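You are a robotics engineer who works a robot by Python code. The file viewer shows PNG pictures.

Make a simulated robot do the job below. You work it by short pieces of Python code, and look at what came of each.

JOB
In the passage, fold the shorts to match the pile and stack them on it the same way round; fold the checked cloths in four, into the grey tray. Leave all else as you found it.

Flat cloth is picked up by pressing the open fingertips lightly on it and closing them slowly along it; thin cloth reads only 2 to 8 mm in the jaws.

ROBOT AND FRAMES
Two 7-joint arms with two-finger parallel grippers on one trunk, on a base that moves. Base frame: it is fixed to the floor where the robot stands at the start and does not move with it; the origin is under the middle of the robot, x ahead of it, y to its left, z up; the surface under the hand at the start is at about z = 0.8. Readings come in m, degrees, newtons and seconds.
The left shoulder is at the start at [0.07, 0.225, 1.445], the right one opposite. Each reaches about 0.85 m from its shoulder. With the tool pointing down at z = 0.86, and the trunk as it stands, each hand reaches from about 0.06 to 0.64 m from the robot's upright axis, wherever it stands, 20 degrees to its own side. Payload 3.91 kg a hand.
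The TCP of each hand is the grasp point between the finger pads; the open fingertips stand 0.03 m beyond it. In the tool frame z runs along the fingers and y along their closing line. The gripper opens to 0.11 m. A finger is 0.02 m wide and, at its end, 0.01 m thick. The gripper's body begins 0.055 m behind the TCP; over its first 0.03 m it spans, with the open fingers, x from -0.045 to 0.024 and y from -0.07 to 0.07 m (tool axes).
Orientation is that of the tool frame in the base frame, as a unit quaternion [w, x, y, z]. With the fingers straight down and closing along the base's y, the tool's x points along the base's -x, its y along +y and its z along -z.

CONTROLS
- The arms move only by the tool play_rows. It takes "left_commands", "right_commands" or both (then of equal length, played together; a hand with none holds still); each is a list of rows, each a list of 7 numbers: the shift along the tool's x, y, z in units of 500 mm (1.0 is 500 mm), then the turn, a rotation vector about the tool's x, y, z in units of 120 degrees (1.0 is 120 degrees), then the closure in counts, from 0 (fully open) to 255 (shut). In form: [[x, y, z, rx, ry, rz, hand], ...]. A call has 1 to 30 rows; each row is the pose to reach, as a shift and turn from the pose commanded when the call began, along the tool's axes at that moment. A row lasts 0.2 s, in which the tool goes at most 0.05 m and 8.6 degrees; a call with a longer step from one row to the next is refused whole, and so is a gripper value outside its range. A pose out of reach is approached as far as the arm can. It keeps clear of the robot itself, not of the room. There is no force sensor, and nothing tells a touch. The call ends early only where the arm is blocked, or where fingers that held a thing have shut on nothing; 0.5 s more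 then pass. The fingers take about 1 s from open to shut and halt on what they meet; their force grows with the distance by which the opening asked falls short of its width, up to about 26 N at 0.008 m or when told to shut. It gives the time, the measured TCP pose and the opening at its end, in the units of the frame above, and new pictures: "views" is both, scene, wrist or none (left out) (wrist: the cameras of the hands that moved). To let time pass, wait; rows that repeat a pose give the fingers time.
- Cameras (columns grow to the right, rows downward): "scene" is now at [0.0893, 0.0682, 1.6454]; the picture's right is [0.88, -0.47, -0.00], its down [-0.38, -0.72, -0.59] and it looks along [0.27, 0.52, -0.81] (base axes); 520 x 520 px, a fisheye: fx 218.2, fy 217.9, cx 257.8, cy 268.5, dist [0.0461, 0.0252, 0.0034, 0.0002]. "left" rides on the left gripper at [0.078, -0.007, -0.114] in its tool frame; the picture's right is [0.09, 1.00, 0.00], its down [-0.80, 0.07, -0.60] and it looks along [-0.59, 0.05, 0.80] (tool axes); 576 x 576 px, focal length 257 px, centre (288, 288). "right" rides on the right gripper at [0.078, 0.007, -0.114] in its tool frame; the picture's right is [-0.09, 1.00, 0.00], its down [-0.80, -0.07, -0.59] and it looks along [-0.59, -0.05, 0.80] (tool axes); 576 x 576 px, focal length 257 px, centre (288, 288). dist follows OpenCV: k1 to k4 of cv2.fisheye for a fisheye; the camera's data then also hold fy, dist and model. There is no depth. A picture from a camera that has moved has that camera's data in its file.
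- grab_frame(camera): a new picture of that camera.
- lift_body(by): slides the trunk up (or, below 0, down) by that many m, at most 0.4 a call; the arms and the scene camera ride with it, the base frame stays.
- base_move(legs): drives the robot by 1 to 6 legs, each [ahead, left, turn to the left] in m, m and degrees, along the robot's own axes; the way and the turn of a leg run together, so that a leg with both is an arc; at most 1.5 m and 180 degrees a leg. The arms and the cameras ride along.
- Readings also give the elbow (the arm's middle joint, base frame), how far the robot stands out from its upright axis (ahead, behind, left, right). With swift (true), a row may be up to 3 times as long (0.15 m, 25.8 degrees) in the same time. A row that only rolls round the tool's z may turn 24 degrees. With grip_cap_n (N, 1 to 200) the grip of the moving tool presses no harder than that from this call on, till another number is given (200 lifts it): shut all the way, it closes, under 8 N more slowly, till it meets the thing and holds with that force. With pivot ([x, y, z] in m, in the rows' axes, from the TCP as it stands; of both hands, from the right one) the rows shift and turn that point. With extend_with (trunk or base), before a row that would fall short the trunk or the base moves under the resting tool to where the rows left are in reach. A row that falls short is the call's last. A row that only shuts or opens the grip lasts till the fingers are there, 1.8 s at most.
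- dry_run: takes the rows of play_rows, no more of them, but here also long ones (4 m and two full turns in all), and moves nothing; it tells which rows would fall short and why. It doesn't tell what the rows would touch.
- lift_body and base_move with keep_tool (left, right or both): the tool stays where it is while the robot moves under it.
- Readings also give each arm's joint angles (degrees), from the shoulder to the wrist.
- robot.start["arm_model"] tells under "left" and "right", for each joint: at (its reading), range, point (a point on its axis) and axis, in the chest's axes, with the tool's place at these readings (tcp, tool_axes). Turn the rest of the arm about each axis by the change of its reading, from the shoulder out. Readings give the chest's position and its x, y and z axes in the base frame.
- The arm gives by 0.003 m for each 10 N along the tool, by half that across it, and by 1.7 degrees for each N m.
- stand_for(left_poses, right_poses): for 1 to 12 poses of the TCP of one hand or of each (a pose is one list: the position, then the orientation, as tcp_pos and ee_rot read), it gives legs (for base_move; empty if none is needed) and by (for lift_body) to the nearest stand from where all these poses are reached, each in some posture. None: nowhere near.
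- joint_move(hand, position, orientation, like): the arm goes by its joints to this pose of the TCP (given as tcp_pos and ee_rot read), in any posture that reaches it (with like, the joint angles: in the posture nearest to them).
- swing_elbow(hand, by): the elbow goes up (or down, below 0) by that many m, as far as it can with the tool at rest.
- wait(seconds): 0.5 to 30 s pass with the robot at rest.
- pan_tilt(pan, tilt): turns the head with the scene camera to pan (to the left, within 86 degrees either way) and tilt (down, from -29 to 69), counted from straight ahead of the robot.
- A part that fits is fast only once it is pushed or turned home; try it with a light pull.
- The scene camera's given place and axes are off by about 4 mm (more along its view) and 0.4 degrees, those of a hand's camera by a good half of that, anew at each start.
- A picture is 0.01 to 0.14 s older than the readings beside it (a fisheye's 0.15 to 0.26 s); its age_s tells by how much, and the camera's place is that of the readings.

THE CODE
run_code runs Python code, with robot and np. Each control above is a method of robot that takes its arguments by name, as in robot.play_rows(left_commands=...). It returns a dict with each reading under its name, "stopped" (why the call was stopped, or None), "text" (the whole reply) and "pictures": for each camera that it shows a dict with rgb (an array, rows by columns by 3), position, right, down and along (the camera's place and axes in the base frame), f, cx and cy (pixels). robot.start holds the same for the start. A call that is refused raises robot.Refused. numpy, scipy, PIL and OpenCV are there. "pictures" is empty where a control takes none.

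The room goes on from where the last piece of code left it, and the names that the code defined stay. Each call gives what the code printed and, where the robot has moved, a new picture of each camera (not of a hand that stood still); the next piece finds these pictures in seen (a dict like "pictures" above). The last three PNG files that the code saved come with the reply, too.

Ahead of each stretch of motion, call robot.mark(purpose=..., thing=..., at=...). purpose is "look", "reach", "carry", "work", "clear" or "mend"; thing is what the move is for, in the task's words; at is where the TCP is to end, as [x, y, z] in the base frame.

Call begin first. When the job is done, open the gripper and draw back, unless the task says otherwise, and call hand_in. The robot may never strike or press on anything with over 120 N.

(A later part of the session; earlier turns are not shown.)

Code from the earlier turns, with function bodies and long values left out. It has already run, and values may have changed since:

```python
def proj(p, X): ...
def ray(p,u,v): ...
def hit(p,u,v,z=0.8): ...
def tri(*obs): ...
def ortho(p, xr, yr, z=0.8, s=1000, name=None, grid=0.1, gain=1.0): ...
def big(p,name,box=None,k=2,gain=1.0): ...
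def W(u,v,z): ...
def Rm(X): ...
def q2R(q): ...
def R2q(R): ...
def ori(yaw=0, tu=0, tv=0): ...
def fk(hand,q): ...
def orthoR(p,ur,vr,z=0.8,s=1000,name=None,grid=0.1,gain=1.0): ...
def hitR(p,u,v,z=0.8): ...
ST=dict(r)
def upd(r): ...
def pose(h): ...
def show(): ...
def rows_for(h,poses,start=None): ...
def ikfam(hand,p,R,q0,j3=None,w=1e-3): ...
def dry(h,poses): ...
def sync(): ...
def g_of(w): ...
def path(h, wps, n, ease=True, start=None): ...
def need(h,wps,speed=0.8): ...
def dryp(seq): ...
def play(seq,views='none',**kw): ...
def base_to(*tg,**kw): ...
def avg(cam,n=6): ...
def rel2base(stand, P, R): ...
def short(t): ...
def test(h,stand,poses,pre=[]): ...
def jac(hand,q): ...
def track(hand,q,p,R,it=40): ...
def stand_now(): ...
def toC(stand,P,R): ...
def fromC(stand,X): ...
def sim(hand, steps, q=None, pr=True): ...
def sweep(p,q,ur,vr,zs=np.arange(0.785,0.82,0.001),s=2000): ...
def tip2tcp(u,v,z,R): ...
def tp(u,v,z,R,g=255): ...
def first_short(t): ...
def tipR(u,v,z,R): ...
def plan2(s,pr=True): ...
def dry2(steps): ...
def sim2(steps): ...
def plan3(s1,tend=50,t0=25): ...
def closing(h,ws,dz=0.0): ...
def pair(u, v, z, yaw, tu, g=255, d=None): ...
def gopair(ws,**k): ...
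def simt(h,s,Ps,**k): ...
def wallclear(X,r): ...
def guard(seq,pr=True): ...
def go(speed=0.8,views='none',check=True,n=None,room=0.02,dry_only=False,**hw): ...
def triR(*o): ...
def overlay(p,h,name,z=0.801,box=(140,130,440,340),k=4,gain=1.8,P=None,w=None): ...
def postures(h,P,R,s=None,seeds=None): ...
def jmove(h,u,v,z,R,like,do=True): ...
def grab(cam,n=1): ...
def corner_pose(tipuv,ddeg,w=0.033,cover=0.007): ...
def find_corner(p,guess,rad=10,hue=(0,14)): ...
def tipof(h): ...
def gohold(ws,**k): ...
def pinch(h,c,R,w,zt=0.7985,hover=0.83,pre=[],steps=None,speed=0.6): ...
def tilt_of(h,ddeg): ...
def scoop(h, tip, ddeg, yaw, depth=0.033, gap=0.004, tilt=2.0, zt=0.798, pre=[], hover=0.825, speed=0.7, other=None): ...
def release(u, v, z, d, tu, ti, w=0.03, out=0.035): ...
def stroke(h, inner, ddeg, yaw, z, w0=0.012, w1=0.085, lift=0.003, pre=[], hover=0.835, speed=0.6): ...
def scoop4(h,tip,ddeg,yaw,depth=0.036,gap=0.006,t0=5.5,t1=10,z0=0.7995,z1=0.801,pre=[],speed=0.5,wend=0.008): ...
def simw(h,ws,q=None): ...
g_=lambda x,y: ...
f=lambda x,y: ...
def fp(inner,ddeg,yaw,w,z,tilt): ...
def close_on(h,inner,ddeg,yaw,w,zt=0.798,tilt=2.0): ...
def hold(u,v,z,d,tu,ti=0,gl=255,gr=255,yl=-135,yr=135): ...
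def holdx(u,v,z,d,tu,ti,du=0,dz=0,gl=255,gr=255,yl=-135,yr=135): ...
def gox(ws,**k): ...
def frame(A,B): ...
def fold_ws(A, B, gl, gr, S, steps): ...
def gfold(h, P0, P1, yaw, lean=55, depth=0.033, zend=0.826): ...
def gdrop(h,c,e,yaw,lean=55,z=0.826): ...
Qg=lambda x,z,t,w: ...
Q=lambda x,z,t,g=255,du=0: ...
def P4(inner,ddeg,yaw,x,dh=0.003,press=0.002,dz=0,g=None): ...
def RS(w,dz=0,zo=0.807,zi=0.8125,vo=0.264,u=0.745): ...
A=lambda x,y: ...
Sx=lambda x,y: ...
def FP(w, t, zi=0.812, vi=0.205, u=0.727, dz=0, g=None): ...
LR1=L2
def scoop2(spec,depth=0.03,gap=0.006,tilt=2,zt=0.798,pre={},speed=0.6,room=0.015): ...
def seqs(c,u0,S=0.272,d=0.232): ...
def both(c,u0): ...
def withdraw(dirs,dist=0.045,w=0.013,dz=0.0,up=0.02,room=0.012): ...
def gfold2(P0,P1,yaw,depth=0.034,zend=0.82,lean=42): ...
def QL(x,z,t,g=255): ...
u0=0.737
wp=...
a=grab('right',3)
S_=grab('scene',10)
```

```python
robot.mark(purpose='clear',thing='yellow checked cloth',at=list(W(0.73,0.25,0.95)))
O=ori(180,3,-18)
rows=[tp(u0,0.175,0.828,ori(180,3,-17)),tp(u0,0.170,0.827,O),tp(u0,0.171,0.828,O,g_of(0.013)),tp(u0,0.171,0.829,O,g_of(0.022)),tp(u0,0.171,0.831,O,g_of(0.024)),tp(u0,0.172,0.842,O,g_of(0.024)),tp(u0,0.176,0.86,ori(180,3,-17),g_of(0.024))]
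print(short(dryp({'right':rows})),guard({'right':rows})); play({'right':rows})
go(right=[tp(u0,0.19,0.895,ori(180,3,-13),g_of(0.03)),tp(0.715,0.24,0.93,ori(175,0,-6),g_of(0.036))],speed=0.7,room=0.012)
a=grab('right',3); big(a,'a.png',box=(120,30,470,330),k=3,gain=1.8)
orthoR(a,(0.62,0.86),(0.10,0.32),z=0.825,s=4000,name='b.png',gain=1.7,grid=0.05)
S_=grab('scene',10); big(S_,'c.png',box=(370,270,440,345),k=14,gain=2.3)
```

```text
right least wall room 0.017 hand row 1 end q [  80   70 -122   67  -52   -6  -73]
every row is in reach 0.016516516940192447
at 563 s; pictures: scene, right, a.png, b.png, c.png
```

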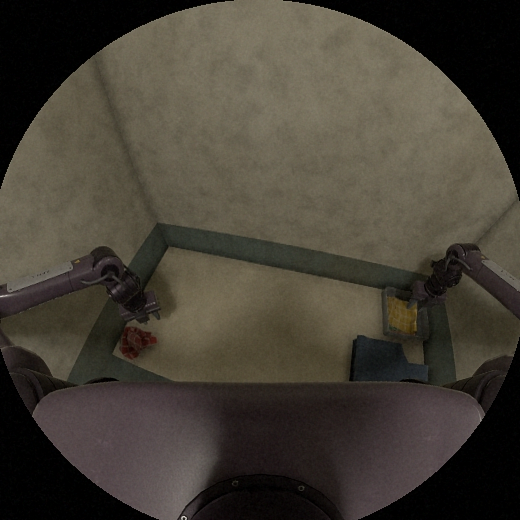

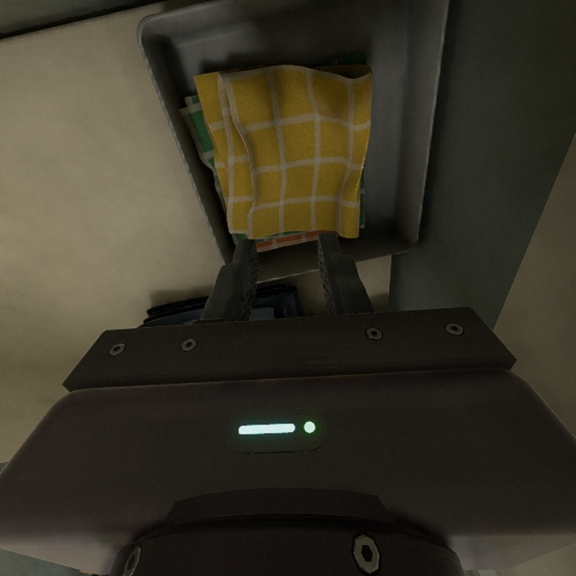

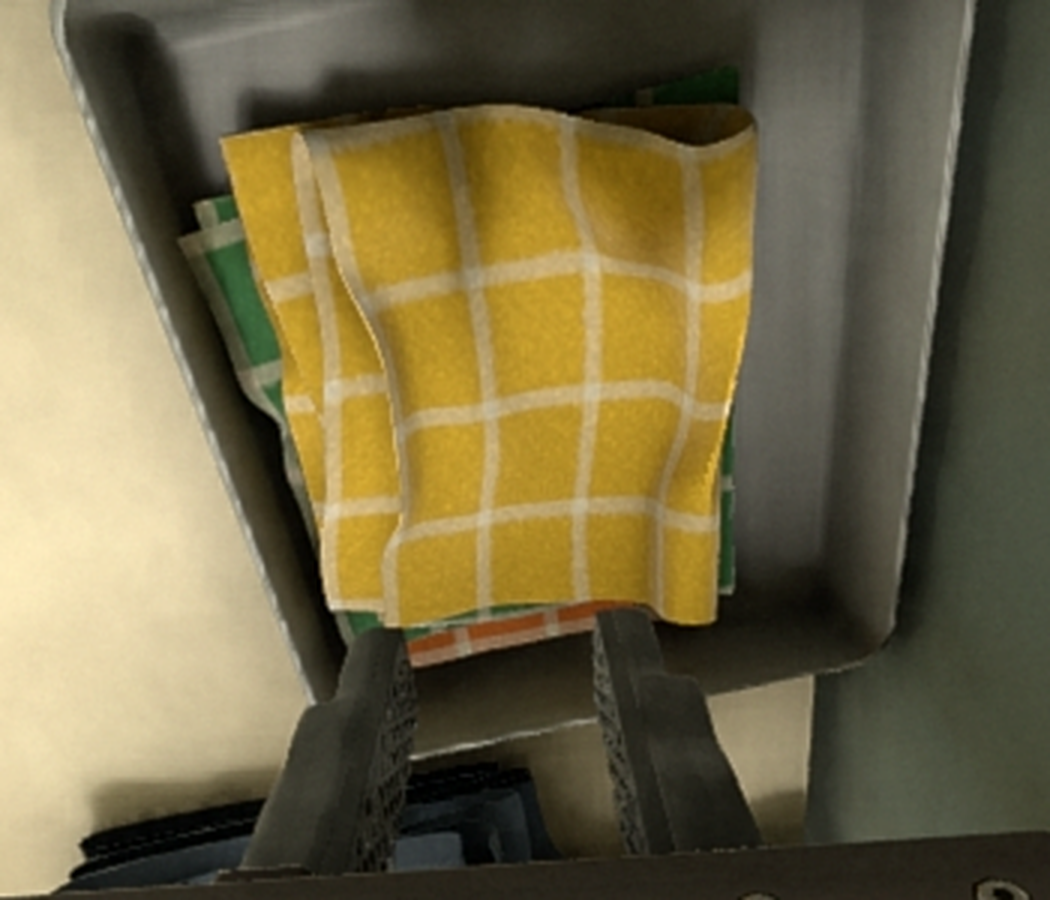

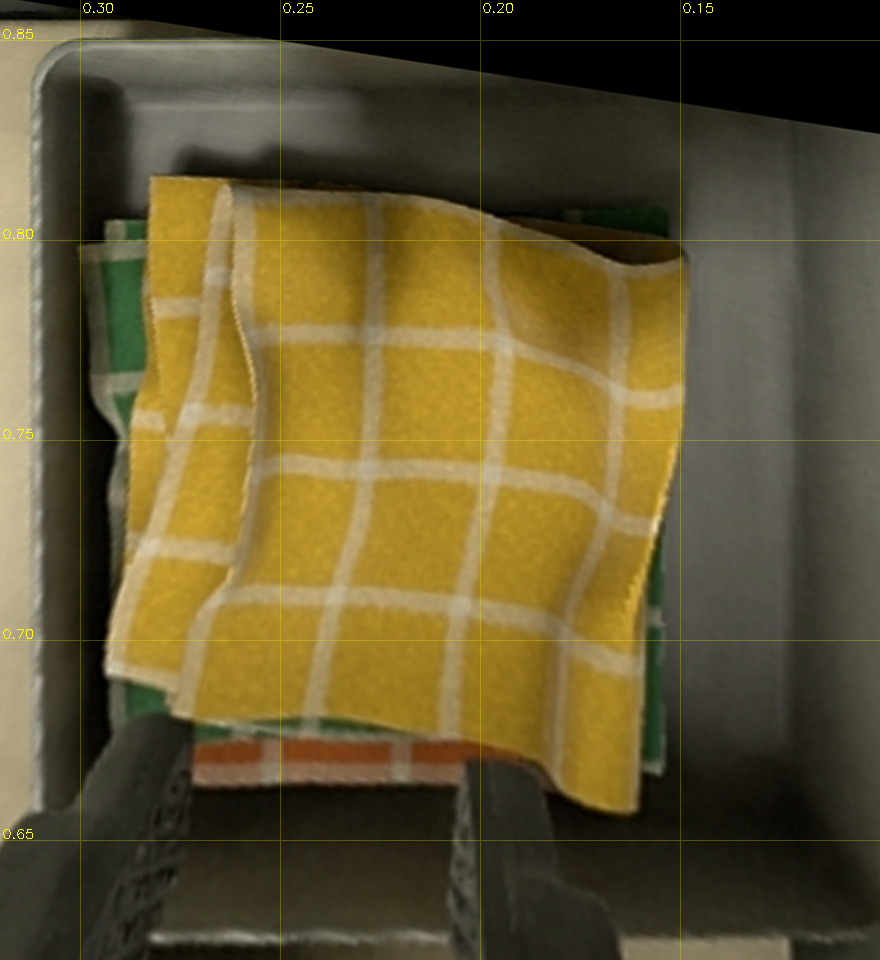

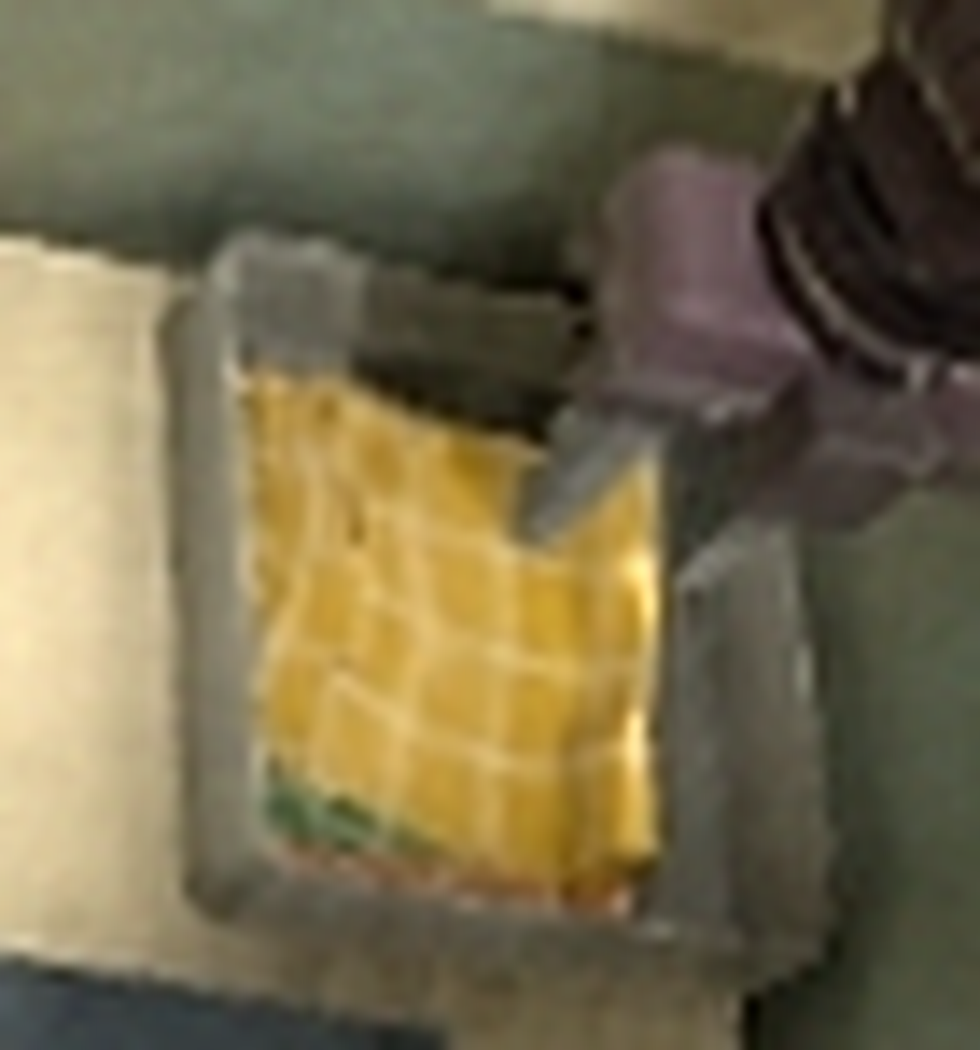

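```python
LR2=grab('left',6); big(LR2,'a.png',box=(90,85,290,265),k=6,gain=2.0)
big(LR1,'b.png',box=(0,80,250,320),k=4.6,gain=2.0)
orthoR(LR2,(0.30,0.50),(1.08,1.31),z=0.81,s=4500,name='c.png',gain=2.0,grid=0.05)
```

```text
at 563 s; pictures: a.png, b.png, c.png
```

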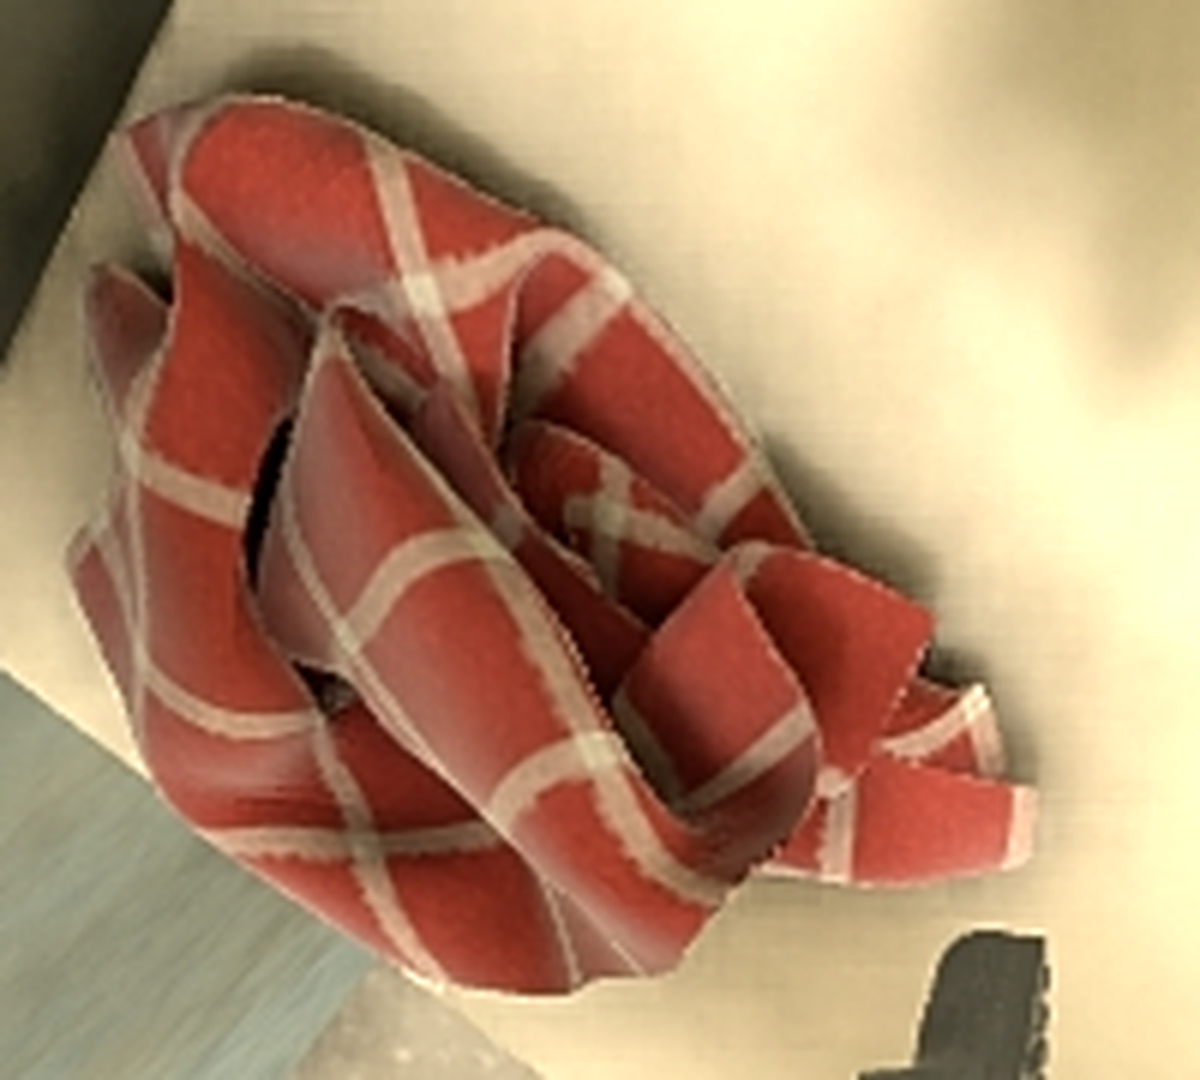

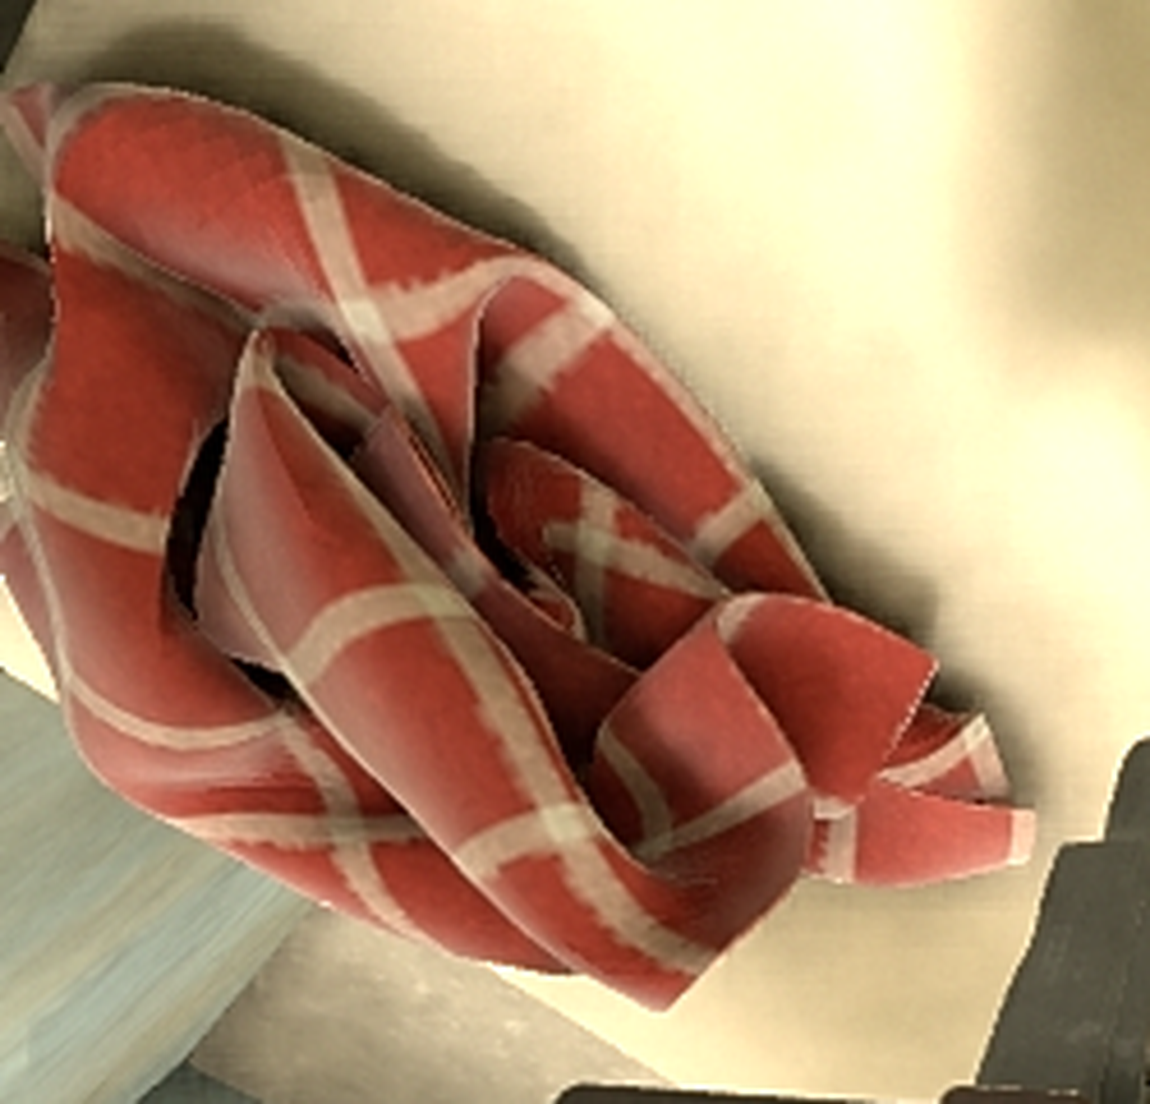

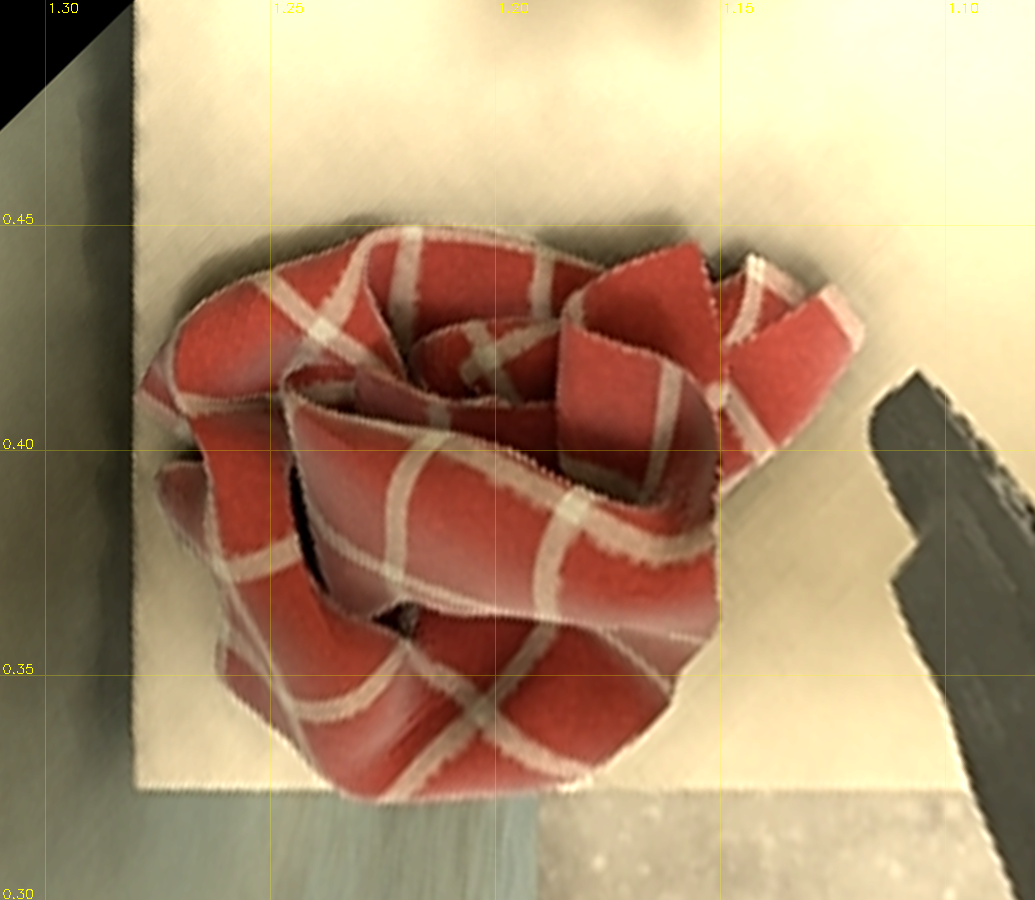

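```python
A2=lambda x,y:(LR2,90+x/6-0.5+0.083,85+y/6-0.5+0.083); A1=lambda x,y:(LR1,0+x/4.6-0.39,80+y/4.6-0.39)
pts={'P tip':((935,618),(938,662)),'P edge far line':((745,560),(730,605)),'P edge near line':((830,780),(835,808)),'Q tip':((1037,790),(1035,812)),'Q hem fold':((1028,862),(1022,862)),'hem2':((980,688),(983,716)),'Q line':((845,878),(838,880)),'ridge X':((612,750),(575,822)),'ridge X2':((478,545),(445,600)),'loop':((810,715),(800,772)),'far X':((420,293),(360,315)),'far X2':((757,470),(755,495))}
for k,(p,q) in pts.items(): print(k,triR(A2(*p),A1(*q)))
print(Rm(LR2['position']),Rm(LR1['position']))
```

```text
P tip (array([0.4482, 1.155 , 0.816 ]), [[0.5, 0.1], [-0.6, -0.1]])
P edge far line (array([0.4358, 1.1812, 0.8237]), [[-0.1, -0.1], [0.2, 0.1]])
P edge near line (array([0.4188, 1.1508, 0.8241]), [[0.7, 0.2], [-0.9, -0.2]])
Q tip (array([0.4386, 1.1254, 0.8145]), [[0.1, 0.0], [-0.1, -0.0]])
Q hem fold (array([0.425 , 1.1175, 0.8073]), [[-0.4, -0.0], [0.5, 0.1]])
hem2 (array([0.4427, 1.1427, 0.8086]), [[0.3, 0.1], [-0.4, -0.1]])
Q line (array([0.4038, 1.1396, 0.8183]), [[-0.6, -0.2], [0.9, 0.2]])
ridge X (array([0.4137, 1.1762, 0.8575]), [[-0.2, -0.1], [0.3, 0.1]])
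ridge X2 (array([0.4148, 1.2072, 0.8375]), [[1.1, 0.6], [-1.7, -0.7]])
loop (array([0.4309, 1.1595, 0.8397]), [[0.1, 0.0], [-0.2, -0.0]])
far X (array([0.4292, 1.2363, 0.8174]), [[0.1, 0.0], [-0.1, -0.0]])
far X2 (array([0.4393, 1.1904, 0.7975]), [[0.2, 0.1], [-0.3, -0.1]])
[0.52489899 1.15389716 1.072     ] [0.54083665 1.17452557 1.0028    ]
at 563 s; pictures: none, as the robot has not moved
```

```python
PT=np.array([0.448,1.155]); dP=np.array([np.cos(np.radians(152)),np.sin(np.radians(152))])
def PP(s,z,w,t=30,lat=0,g=None):
    c=PT+dP*s+np.array([-dP[1],dP[0]])*lat; return tp(c[0],c[1],z,ori(-118,t*dP[0],t*dP[1]),g_of(w) if g is None else g)
lw=[PP(-0.03,0.885,0.026,20),PP(-0.012,0.848,0.024)]
rw=[tp(0.68,0.36,0.96,ori(160,0,0),g_of(0.036)),tp(0.63,0.52,0.96,ori(135,0,3),g_of(0.036))]
go(left=lw+[PP(0.008,0.815,0.024)],right=rw,dry_only=True)
robot.mark(purpose='reach',thing='red checked cloth',at=list(W(0.452,1.153,0.842)))
go(left=lw,right=rw,speed=0.8,room=0.01)
show(); L3=grab('left',4); big(L3,'a.png',box=(60,60,420,340),k=3.2,gain=2.0)
```

```text
left least wall room 0.020 elbow row 0 end q [  73   42 -122   75  -75   -5   -4]
   right least wall room 0.047 elbow row 2 end q [  88   67 -108  118  -70   -9   18]
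every row is in reach
left room [0.472  1.1422 0.8733] z [-0.44  0.23 -0.87] x [ 0.47  0.88 -0.  ] open 0.0253 elbow [0.38 1.17 1.29] [75.8, 43.2, -119.0, 79.1, -79.9, -5.1, -1.9]
right room [0.6308 0.5184 0.9893] z [-0.    0.05 -1.  ] x [ 0.71 -0.7  -0.04] open 0.0367 elbow [0.51 0.26 1.34] [86.7, 67.9, -107.2, 118.9, -69.8, -9.5, 17.6]
base [0.199 0.692] 13.8 chest z 1.3543 out [0.54, 0.26, 0.5, 0.57] stopped None t 566.2
at 566 s; pictures: scene, right, left, a.png
```

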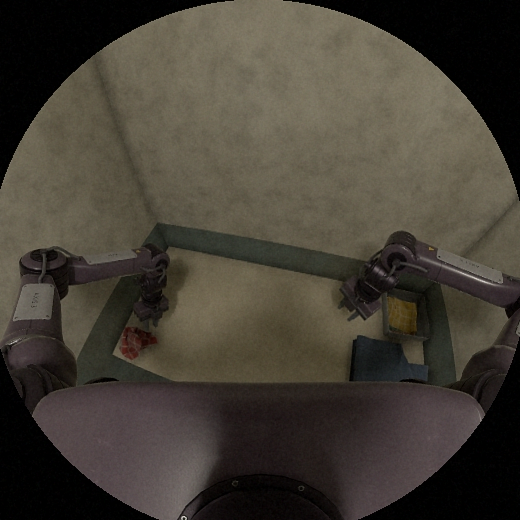

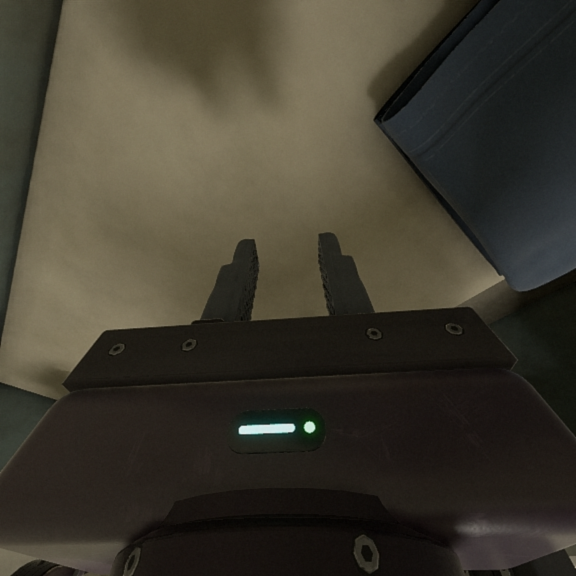

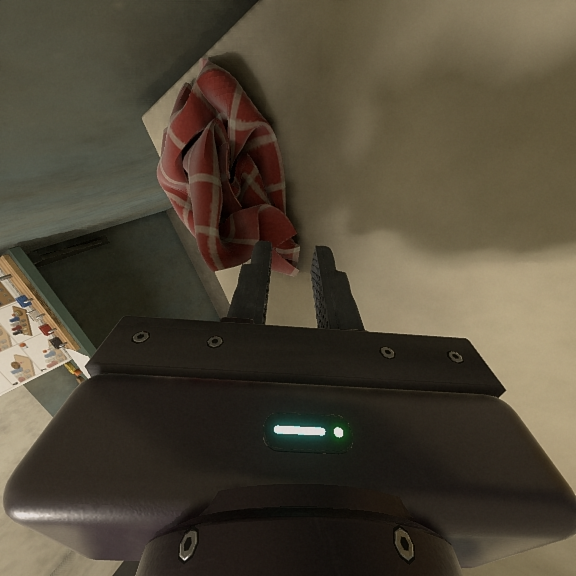

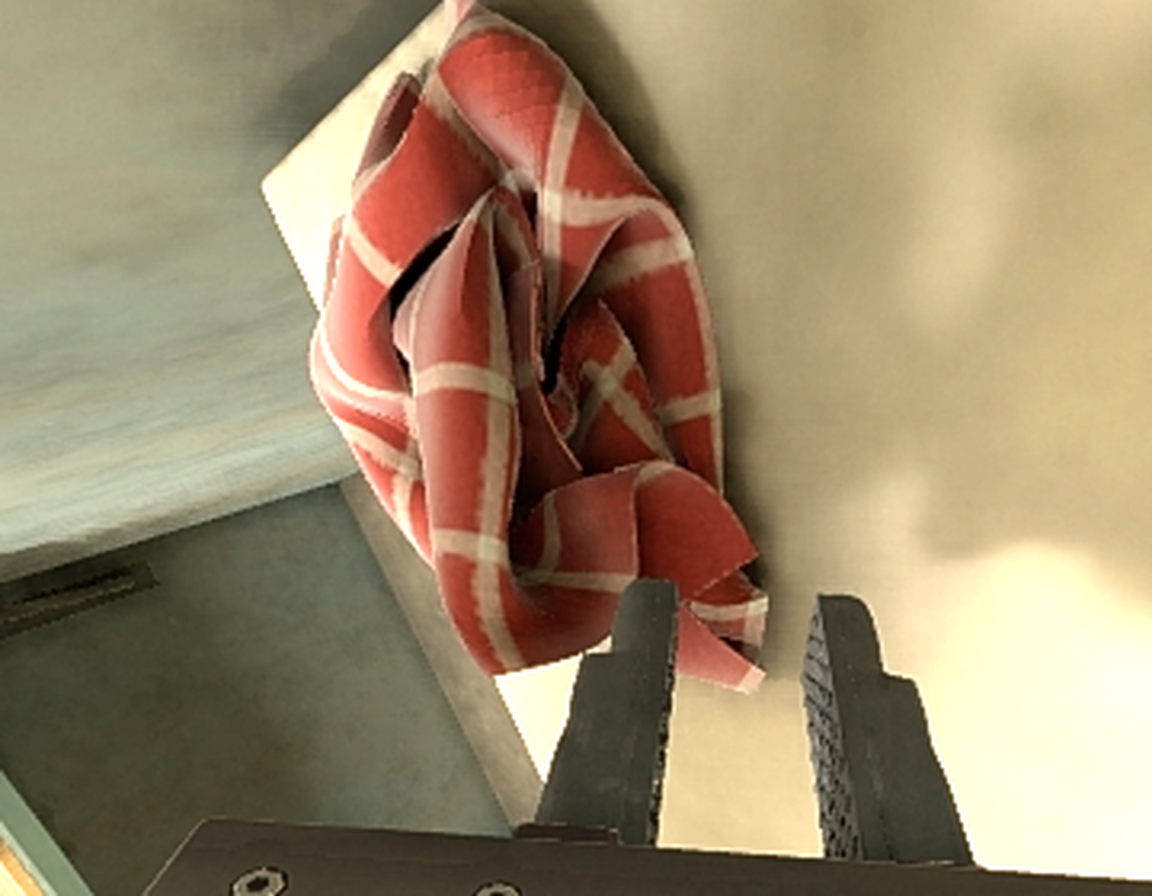

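```python
robot.mark(purpose='reach',thing='red checked cloth',at=list(W(0.445,1.156,0.846)))
go(left=[PP(0.008,0.815,0.025)],speed=0.3,room=0.01)
a=grab('left',2); big(a,'a.png',box=(180,140,380,310),k=5,gain=2.0)
rows=[PP(0.008+0.866*(0.025-w)/2,0.815+0.5*(0.025-w)/2,w) for w in (0.021,0.017,0.013)]+[PP(0.0175,0.8205,0.003,g=255)]*2
play({'left':rows}); print(ST['left_opening'],tipof('left'))
b=grab('left',2); big(b,'b.png',box=(180,140,380,310),k=5,gain=2.0)
```

```text
0.0015 [0.43234514 1.1636938  0.81989601]
at 569 s; pictures: scene, left, a.png, b.png
```

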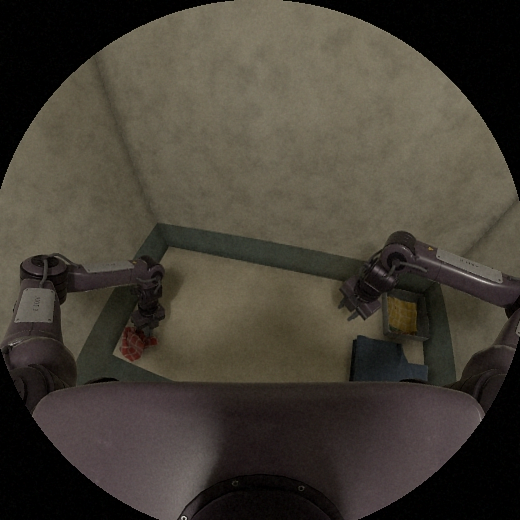

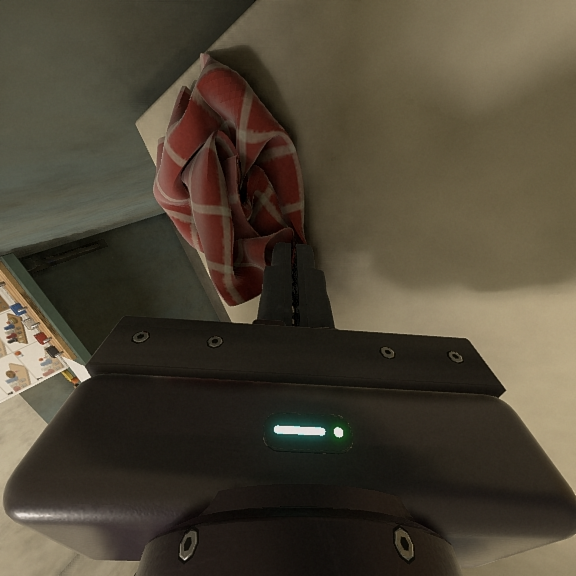

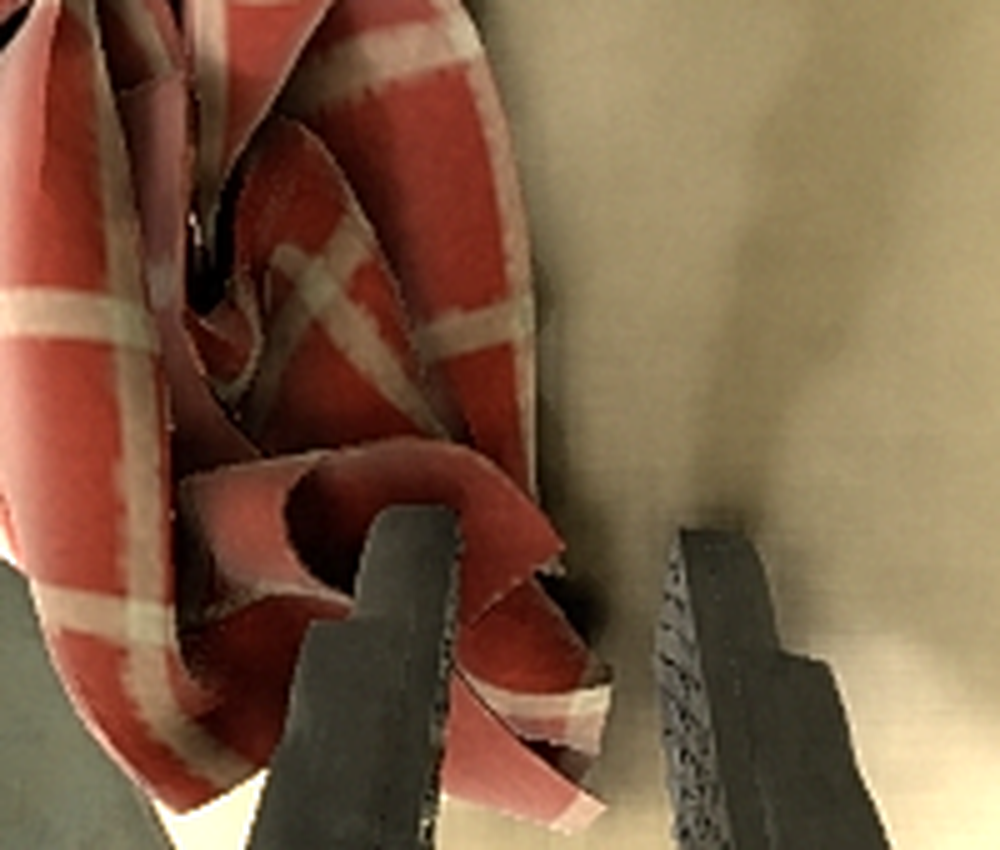

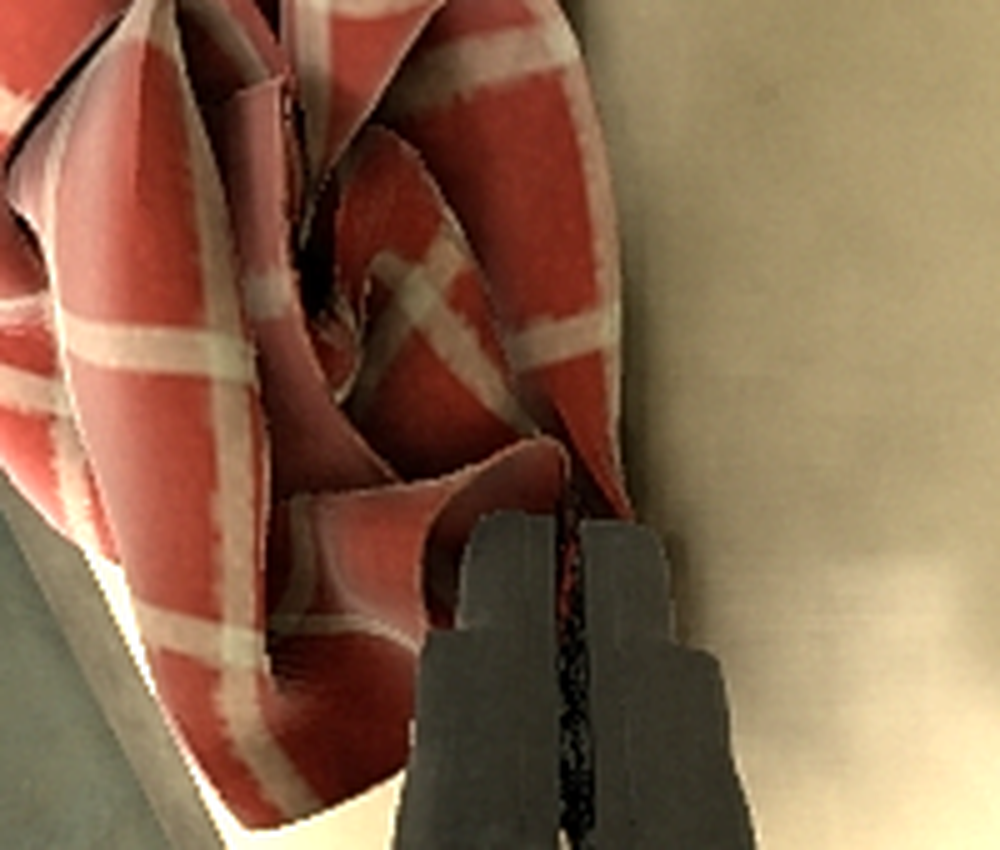

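```python
robot.mark(purpose='carry',thing='red checked cloth',at=list(W(0.62,1.02,0.9)))
OL=lambda y,t,d=152: ori(y,t*np.cos(np.radians(d)),t*np.sin(np.radians(d)))
go(left=[tp(0.45,1.155,0.845,OL(-118,28)),tp(0.51,1.12,0.88,OL(-120,20)),tp(0.575,1.065,0.885,OL(-124,14)),tp(0.62,1.02,0.87,OL(-128,10))],speed=0.55,room=0.01)
print(ST['left_opening']); L3=grab('left',3); big(L3,'a.png',box=(0,0,420,340),k=2.8,gain=1.8)
S_=grab('scene',8); orthoR(S_,(0.30,0.75),(0.85,1.30),z=0.805,s=2200,name='b.png',gain=2,grid=0.05)
```

```text
0.0015
at 572 s; pictures: scene, left, a.png, b.png
```

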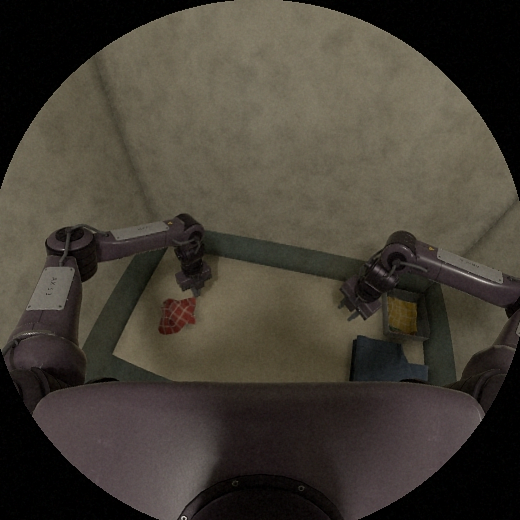

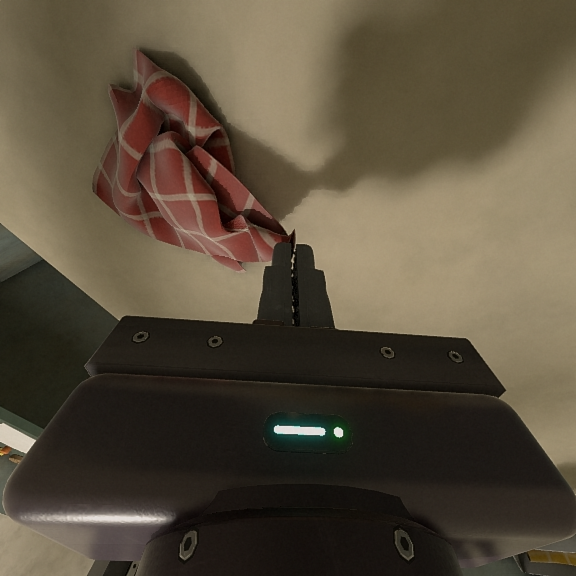

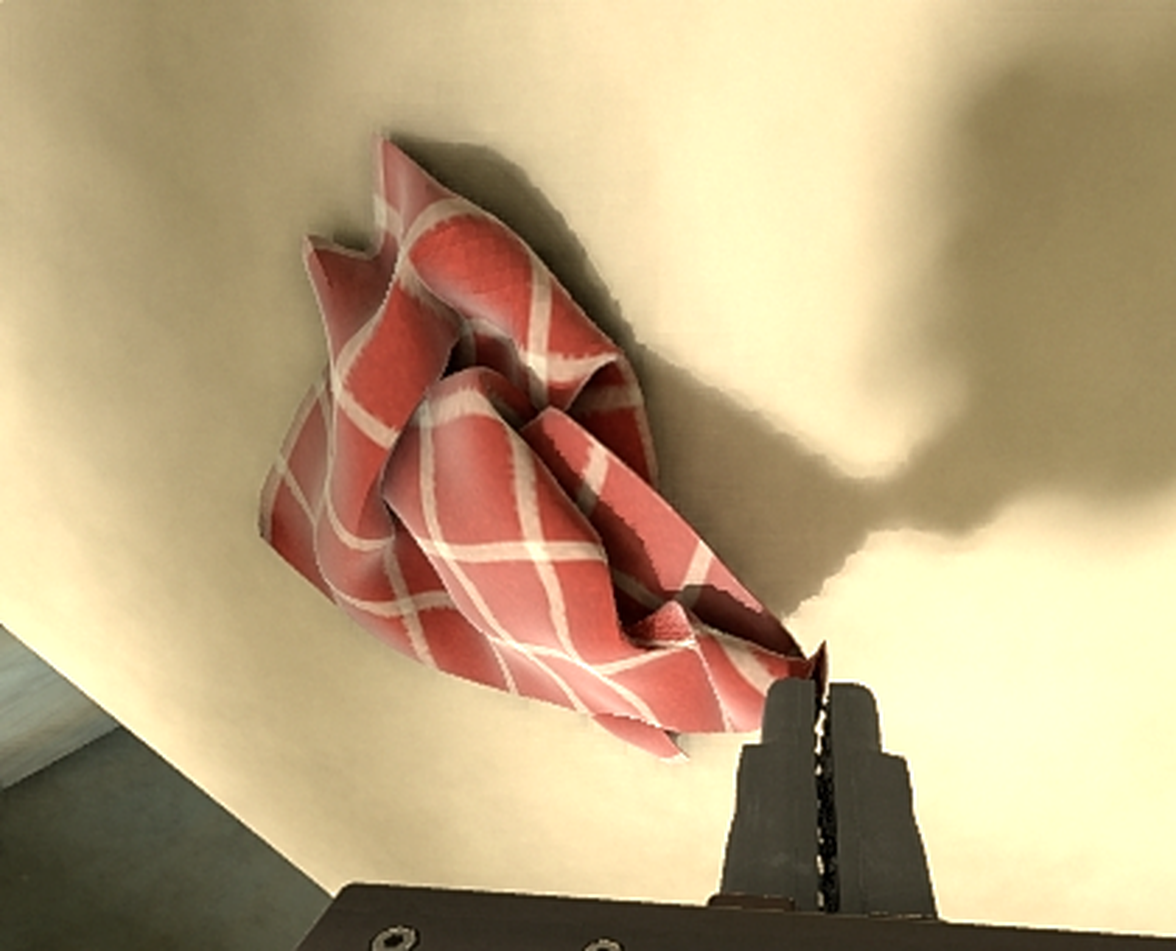

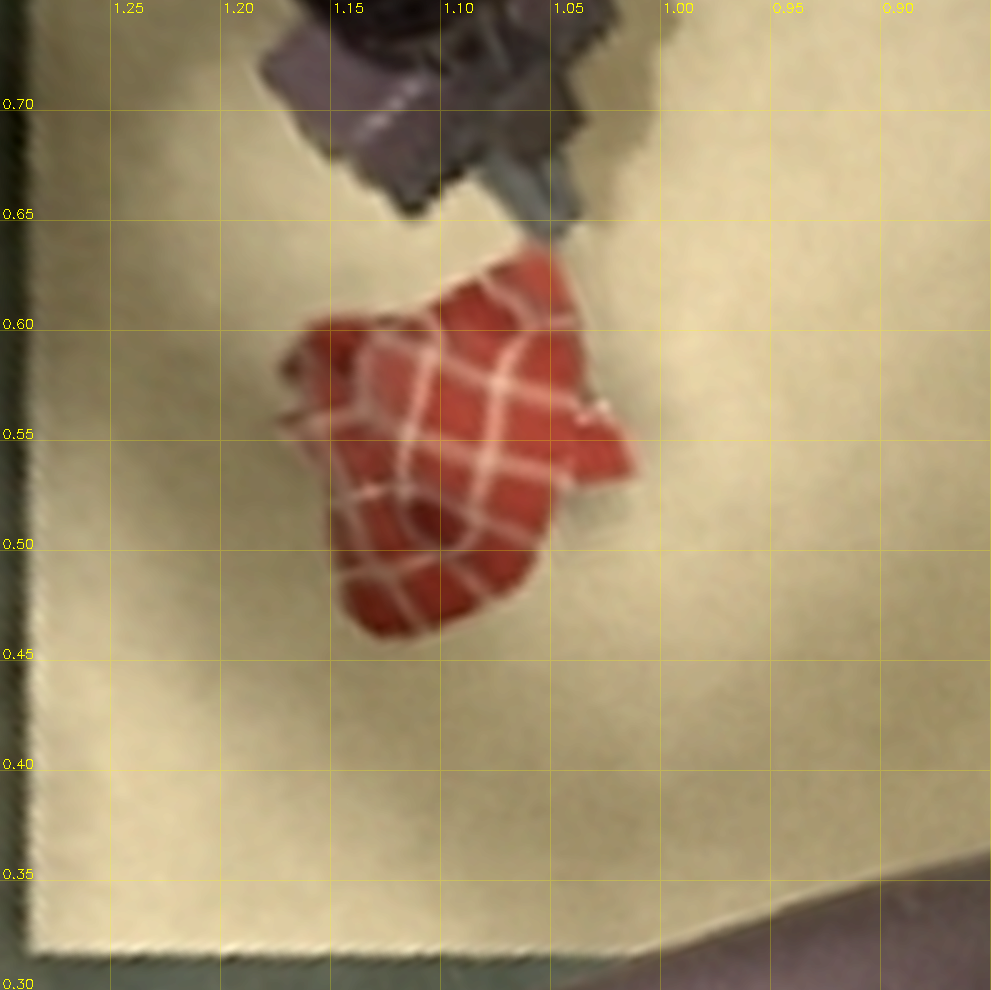

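```python
robot.mark(purpose='carry',thing='red checked cloth',at=list(W(0.66,0.93,0.96)))
go(left=[tp(0.655,0.93,0.865,OL(-138,10,130)),tp(0.68,0.83,0.865,OL(-146,10,115)),tp(0.685,0.80,0.875,OL(-148,8,110))],speed=0.6,room=0.01)
L3=grab('left',2); big(L3,'a.png',box=(0,0,420,340),k=2.6,gain=1.8)
go(left=[tp(0.675,0.84,0.915,OL(-143,3,110)),tp(0.66,0.91,0.935,ori(-135,3,-8))],speed=0.5,room=0.01)
print(ST['left_opening']); L4=grab('left',3); big(L4,'b.png',box=(100,40,520,340),k=2.6,gain=1.8)
S_=grab('scene',8); orthoR(S_,(0.45,0.85),(0.68,1.08),z=0.805,s=2400,name='c.png',gain=2,grid=0.05)
```

```text
0.0015
at 577 s; pictures: scene, left, a.png, b.png, c.png
```

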